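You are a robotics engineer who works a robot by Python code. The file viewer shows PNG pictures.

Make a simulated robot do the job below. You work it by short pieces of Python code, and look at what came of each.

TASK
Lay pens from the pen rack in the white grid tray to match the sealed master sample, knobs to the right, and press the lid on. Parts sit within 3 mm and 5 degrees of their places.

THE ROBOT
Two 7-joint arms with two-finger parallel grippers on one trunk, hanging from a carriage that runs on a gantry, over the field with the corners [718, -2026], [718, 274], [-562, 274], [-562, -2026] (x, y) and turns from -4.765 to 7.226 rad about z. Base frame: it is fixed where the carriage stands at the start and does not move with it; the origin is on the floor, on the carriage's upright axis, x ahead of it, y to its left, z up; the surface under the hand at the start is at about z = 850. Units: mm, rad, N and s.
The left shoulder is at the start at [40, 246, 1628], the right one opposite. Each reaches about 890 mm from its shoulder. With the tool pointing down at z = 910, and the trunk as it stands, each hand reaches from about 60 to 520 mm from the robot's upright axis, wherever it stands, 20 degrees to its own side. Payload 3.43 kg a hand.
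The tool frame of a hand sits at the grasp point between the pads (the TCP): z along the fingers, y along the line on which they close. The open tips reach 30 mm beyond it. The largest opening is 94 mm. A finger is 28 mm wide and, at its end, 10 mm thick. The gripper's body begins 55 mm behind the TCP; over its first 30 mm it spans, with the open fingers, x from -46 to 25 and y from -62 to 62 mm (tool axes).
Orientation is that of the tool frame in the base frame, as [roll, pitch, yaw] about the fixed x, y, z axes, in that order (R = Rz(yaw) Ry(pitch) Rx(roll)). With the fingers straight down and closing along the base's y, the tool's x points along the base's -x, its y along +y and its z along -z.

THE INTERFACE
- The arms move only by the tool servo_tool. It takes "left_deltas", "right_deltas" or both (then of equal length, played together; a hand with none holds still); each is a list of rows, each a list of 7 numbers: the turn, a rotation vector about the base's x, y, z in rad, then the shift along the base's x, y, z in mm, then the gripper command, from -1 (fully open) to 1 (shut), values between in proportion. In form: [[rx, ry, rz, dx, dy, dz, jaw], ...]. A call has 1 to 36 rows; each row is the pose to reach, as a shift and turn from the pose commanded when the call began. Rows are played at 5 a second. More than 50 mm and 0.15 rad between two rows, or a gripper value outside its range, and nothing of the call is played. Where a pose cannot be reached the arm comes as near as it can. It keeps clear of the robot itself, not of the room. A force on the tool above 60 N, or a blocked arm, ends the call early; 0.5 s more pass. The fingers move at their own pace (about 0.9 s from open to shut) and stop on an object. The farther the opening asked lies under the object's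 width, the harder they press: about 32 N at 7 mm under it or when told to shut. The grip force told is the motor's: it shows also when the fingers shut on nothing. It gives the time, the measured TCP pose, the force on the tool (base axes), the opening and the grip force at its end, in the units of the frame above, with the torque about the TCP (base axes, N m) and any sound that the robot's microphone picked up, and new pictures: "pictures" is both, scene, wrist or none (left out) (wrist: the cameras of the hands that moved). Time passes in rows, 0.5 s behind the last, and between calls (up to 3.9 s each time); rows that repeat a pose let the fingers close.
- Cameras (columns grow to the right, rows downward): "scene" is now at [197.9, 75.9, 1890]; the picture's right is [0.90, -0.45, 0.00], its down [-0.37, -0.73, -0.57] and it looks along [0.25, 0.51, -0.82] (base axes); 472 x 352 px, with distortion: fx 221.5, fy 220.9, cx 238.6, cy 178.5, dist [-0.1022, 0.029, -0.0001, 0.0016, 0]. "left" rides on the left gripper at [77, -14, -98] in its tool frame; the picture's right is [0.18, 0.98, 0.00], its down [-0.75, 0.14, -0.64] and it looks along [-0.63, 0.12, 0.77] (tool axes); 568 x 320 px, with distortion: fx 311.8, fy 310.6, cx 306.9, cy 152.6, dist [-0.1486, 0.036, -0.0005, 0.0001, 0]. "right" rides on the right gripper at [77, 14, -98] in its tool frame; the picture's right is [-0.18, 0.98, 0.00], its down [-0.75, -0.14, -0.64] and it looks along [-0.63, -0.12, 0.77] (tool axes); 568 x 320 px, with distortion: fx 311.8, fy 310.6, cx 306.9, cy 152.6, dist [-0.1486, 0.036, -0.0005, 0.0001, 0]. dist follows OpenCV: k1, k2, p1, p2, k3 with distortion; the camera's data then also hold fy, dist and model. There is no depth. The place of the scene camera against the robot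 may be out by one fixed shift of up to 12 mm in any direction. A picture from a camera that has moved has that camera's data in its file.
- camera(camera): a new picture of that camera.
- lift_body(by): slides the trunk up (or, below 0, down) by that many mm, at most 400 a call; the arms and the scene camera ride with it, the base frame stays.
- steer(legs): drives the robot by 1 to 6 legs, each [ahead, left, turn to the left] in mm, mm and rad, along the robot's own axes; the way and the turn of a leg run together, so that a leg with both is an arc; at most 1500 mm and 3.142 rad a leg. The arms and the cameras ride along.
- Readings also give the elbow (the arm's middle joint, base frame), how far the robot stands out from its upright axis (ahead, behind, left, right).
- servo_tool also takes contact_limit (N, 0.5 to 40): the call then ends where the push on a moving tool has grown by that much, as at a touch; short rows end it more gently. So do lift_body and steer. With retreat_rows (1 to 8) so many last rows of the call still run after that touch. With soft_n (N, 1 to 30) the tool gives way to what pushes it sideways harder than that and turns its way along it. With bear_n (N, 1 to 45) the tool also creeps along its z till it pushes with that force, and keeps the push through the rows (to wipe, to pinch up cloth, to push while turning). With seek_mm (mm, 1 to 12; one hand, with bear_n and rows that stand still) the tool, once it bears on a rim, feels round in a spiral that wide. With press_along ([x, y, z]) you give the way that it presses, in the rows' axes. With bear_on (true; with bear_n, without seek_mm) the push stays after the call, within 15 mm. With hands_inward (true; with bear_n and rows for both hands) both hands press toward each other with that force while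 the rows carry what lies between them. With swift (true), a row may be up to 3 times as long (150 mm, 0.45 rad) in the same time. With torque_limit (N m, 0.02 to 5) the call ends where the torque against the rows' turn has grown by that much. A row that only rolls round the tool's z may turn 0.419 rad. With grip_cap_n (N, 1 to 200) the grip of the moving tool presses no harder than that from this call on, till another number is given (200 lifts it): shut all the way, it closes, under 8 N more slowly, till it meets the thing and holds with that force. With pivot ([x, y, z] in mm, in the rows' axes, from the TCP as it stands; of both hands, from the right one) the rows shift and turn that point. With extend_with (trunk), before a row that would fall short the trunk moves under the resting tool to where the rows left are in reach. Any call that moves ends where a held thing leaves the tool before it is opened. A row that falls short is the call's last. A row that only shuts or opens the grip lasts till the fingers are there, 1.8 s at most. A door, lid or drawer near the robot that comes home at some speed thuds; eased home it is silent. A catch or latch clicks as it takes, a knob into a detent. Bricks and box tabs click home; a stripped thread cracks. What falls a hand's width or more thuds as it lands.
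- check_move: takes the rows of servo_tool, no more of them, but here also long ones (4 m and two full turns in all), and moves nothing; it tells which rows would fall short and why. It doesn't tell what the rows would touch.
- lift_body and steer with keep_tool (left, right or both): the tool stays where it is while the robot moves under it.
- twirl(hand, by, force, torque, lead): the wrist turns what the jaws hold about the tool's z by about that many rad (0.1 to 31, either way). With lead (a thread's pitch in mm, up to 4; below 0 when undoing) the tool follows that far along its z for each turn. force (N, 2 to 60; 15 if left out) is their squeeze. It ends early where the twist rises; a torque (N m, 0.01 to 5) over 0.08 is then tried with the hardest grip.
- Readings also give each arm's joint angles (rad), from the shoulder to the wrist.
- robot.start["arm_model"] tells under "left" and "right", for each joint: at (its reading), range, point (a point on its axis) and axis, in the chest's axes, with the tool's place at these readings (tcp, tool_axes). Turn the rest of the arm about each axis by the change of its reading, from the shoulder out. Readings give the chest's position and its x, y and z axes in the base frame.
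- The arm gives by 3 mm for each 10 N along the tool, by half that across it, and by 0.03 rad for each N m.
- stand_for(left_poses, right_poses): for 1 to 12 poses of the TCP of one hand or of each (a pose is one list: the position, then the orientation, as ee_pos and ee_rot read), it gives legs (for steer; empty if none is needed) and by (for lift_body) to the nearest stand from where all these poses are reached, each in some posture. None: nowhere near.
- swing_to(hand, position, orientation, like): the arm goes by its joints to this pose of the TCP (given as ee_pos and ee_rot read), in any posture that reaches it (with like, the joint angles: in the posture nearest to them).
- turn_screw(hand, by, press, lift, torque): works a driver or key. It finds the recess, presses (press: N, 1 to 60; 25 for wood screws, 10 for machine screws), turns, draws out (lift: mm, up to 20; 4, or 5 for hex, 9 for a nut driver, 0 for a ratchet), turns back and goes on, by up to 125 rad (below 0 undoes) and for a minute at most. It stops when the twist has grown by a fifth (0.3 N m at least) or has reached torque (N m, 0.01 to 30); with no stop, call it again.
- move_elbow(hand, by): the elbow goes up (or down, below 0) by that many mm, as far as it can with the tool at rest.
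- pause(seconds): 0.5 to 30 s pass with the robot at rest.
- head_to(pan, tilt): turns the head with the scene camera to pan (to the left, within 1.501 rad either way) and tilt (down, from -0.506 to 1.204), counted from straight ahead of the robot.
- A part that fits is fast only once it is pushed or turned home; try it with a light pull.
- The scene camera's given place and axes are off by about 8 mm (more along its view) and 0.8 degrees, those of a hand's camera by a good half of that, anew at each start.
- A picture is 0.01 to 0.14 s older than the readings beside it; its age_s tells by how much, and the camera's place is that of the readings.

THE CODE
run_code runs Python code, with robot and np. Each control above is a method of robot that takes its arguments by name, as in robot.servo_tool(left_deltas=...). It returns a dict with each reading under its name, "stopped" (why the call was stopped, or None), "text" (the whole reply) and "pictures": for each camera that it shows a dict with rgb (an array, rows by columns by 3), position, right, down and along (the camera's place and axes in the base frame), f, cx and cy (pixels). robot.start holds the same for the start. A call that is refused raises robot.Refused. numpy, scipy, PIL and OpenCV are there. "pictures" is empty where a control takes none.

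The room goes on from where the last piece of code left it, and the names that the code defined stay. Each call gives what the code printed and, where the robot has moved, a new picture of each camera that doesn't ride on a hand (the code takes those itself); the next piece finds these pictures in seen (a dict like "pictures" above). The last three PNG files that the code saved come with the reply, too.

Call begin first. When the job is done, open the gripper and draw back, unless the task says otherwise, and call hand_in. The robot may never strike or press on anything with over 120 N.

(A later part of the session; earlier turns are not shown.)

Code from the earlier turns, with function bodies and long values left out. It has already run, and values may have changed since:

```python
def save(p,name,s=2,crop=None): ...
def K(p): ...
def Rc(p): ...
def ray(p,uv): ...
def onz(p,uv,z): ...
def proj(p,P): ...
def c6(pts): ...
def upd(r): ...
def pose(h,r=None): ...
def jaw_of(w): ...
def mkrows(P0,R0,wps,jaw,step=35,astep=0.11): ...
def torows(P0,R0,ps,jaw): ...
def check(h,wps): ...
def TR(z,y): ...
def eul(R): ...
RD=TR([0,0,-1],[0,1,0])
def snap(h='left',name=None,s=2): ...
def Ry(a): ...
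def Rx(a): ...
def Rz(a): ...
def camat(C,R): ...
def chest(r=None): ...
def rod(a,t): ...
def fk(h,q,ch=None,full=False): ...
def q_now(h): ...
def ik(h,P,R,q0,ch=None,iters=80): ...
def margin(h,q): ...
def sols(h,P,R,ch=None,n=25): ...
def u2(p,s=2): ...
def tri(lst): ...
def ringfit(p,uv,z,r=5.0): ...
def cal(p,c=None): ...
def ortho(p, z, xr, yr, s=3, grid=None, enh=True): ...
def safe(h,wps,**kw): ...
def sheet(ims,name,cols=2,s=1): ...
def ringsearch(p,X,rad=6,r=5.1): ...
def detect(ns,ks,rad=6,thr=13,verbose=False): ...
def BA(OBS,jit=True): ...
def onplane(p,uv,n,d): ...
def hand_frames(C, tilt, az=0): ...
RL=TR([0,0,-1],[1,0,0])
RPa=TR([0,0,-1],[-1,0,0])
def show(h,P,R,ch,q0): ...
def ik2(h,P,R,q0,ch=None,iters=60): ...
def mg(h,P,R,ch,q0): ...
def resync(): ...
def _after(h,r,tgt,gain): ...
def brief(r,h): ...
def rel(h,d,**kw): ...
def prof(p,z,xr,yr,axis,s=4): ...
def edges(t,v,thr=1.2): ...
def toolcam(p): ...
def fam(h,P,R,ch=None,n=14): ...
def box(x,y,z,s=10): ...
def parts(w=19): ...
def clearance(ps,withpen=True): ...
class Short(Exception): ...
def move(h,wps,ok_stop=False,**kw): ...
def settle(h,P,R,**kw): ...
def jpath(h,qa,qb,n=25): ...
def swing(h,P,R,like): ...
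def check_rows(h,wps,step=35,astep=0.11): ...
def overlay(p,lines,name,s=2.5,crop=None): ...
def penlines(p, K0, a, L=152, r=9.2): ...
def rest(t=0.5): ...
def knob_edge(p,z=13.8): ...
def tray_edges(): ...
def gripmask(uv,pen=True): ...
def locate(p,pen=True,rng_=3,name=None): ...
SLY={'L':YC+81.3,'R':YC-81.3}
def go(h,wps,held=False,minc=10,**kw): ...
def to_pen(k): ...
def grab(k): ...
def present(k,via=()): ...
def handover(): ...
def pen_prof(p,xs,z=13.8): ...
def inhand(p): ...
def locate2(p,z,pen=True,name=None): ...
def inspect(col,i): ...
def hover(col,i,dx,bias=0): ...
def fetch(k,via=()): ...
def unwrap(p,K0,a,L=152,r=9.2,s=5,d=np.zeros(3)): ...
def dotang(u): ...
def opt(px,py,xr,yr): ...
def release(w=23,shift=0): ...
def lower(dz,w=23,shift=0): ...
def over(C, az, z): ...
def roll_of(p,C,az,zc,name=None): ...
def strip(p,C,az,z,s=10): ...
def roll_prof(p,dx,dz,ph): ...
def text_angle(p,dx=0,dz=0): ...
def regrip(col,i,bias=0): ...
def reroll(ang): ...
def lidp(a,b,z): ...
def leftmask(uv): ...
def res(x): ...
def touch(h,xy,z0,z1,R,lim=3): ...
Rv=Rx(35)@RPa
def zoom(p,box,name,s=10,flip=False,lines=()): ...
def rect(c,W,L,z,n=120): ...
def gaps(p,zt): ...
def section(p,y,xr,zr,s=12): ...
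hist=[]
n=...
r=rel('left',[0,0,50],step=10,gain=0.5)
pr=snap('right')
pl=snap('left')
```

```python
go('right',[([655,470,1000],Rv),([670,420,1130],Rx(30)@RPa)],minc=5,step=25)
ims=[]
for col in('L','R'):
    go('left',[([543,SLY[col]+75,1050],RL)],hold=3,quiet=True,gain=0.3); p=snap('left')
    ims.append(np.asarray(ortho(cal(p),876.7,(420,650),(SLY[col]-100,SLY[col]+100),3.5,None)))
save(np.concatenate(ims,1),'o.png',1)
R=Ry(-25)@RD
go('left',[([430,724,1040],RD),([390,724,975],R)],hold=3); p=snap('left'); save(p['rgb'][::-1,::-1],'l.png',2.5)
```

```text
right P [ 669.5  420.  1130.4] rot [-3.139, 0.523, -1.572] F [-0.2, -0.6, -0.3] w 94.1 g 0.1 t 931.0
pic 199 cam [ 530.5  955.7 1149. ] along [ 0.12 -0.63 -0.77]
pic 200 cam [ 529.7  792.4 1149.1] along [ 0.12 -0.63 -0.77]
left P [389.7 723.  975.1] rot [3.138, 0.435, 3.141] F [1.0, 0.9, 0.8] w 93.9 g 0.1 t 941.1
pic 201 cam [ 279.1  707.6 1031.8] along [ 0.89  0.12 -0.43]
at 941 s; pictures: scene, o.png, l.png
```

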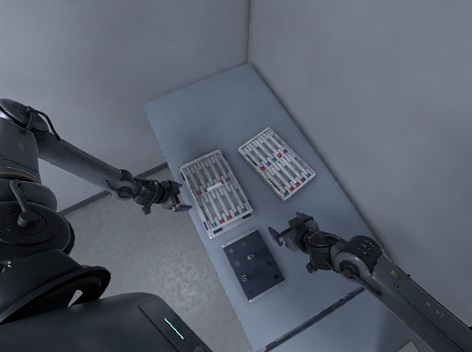

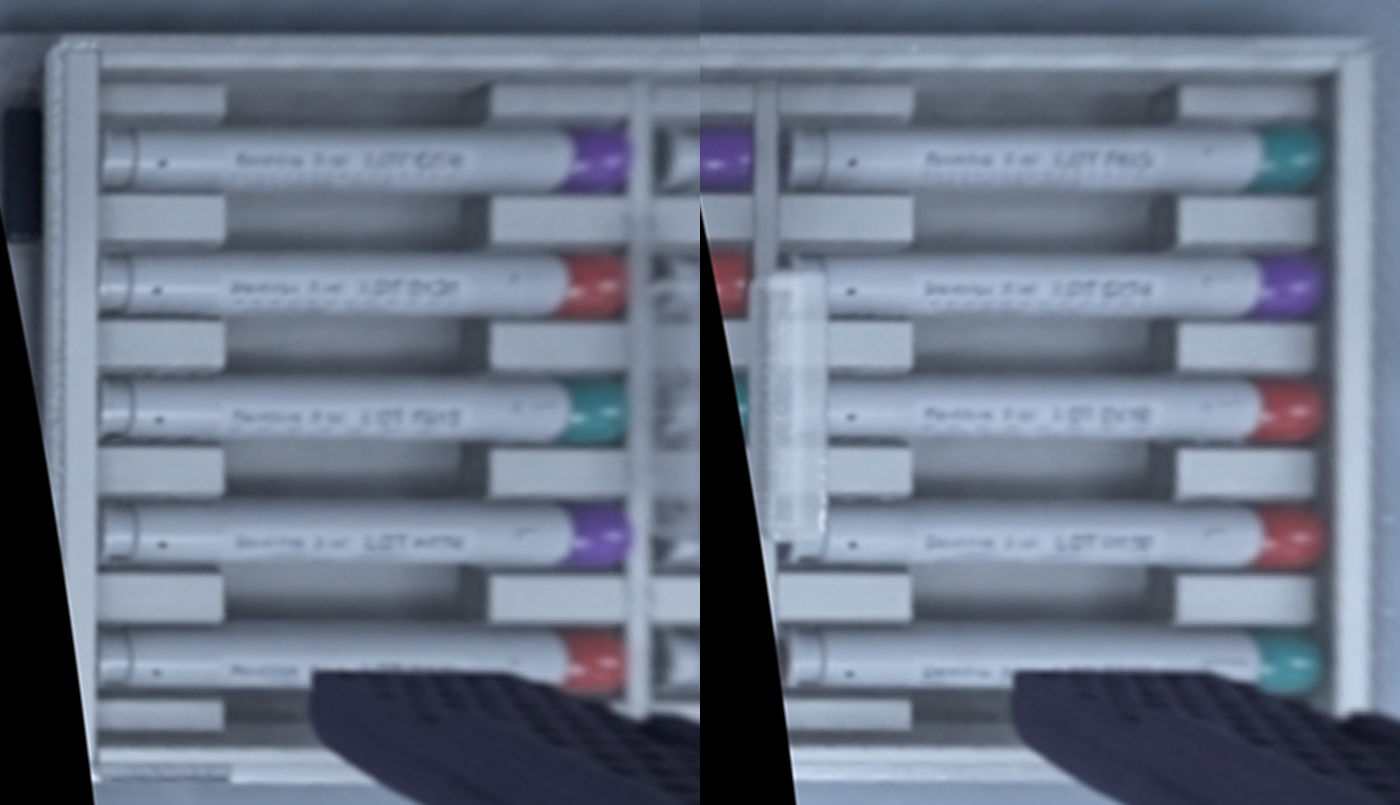

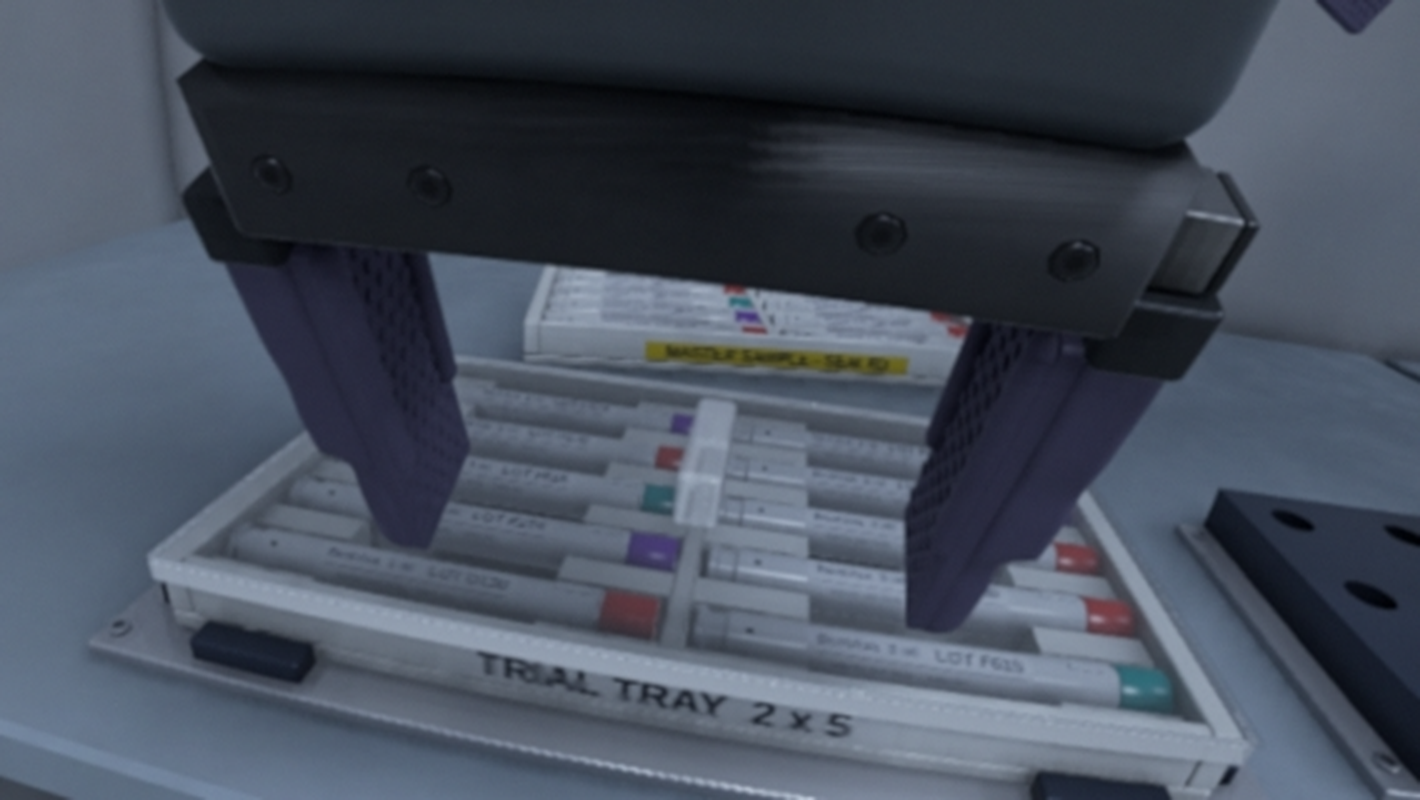

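```python
go('left',[([390,740,1060],RD),([380,820,1140],RD)],jaw=-1)
go('right',[([700,330,1170],Rx(30)@RPa)],jaw=-1)
r=rest(2.0); print(r['left_width'],r['right_width'])
p=robot.camera(camera='scene')['pictures']['scene']; save(p,'s.png',5,(150,110,340,320))
```

```text
left P [ 381.4  818.9 1140.7] rot [-3.14, -0.002, -3.137] F [0.8, -0.1, -0.2] w 93.9 g 0.1 t 943.2
right P [ 700.9  330.2 1171.6] rot [-3.141, 0.523, -1.57] F [-0.4, 0.2, 0.6] w 94.1 g 0.0 t 944.5
93.9 94.1
at 946 s; pictures: scene, s.png
```

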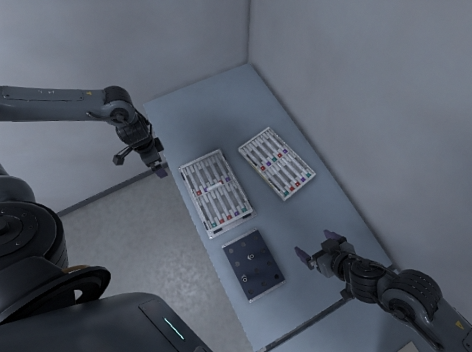

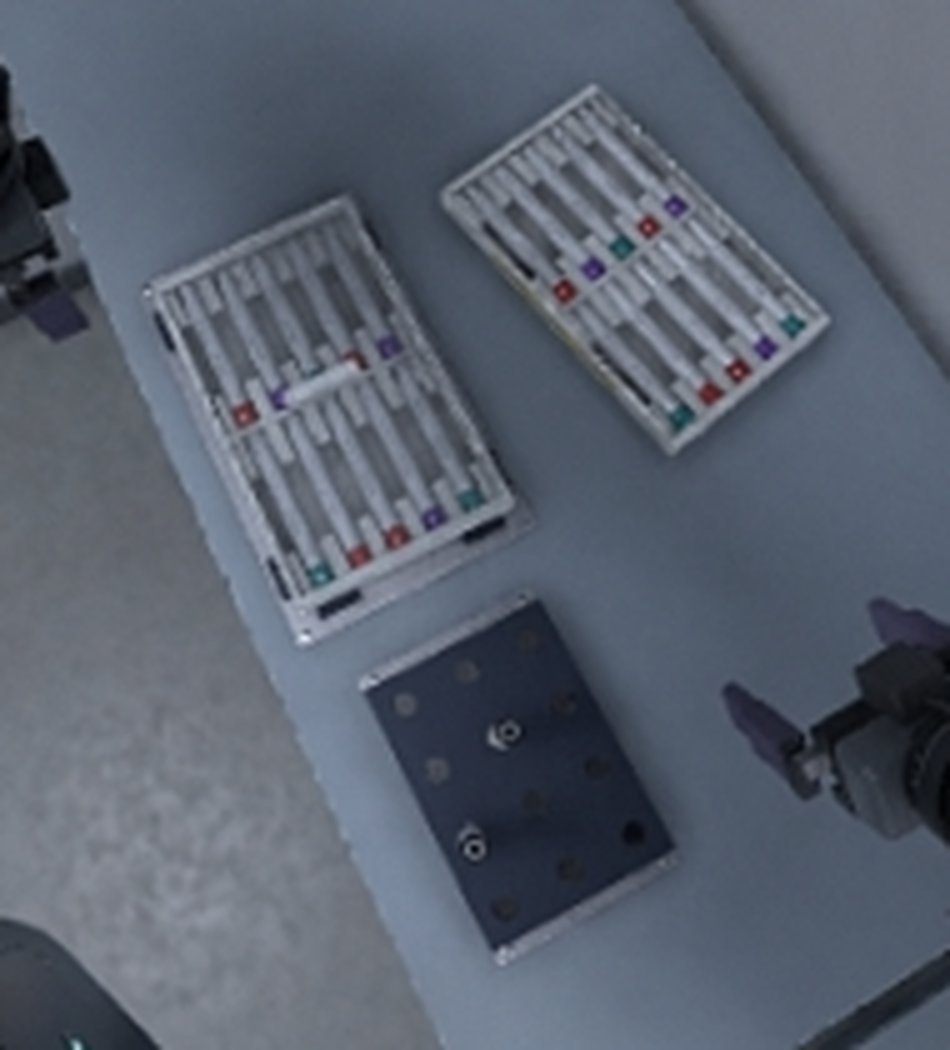

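Request:
hand_in()

```text
Handed in.
```

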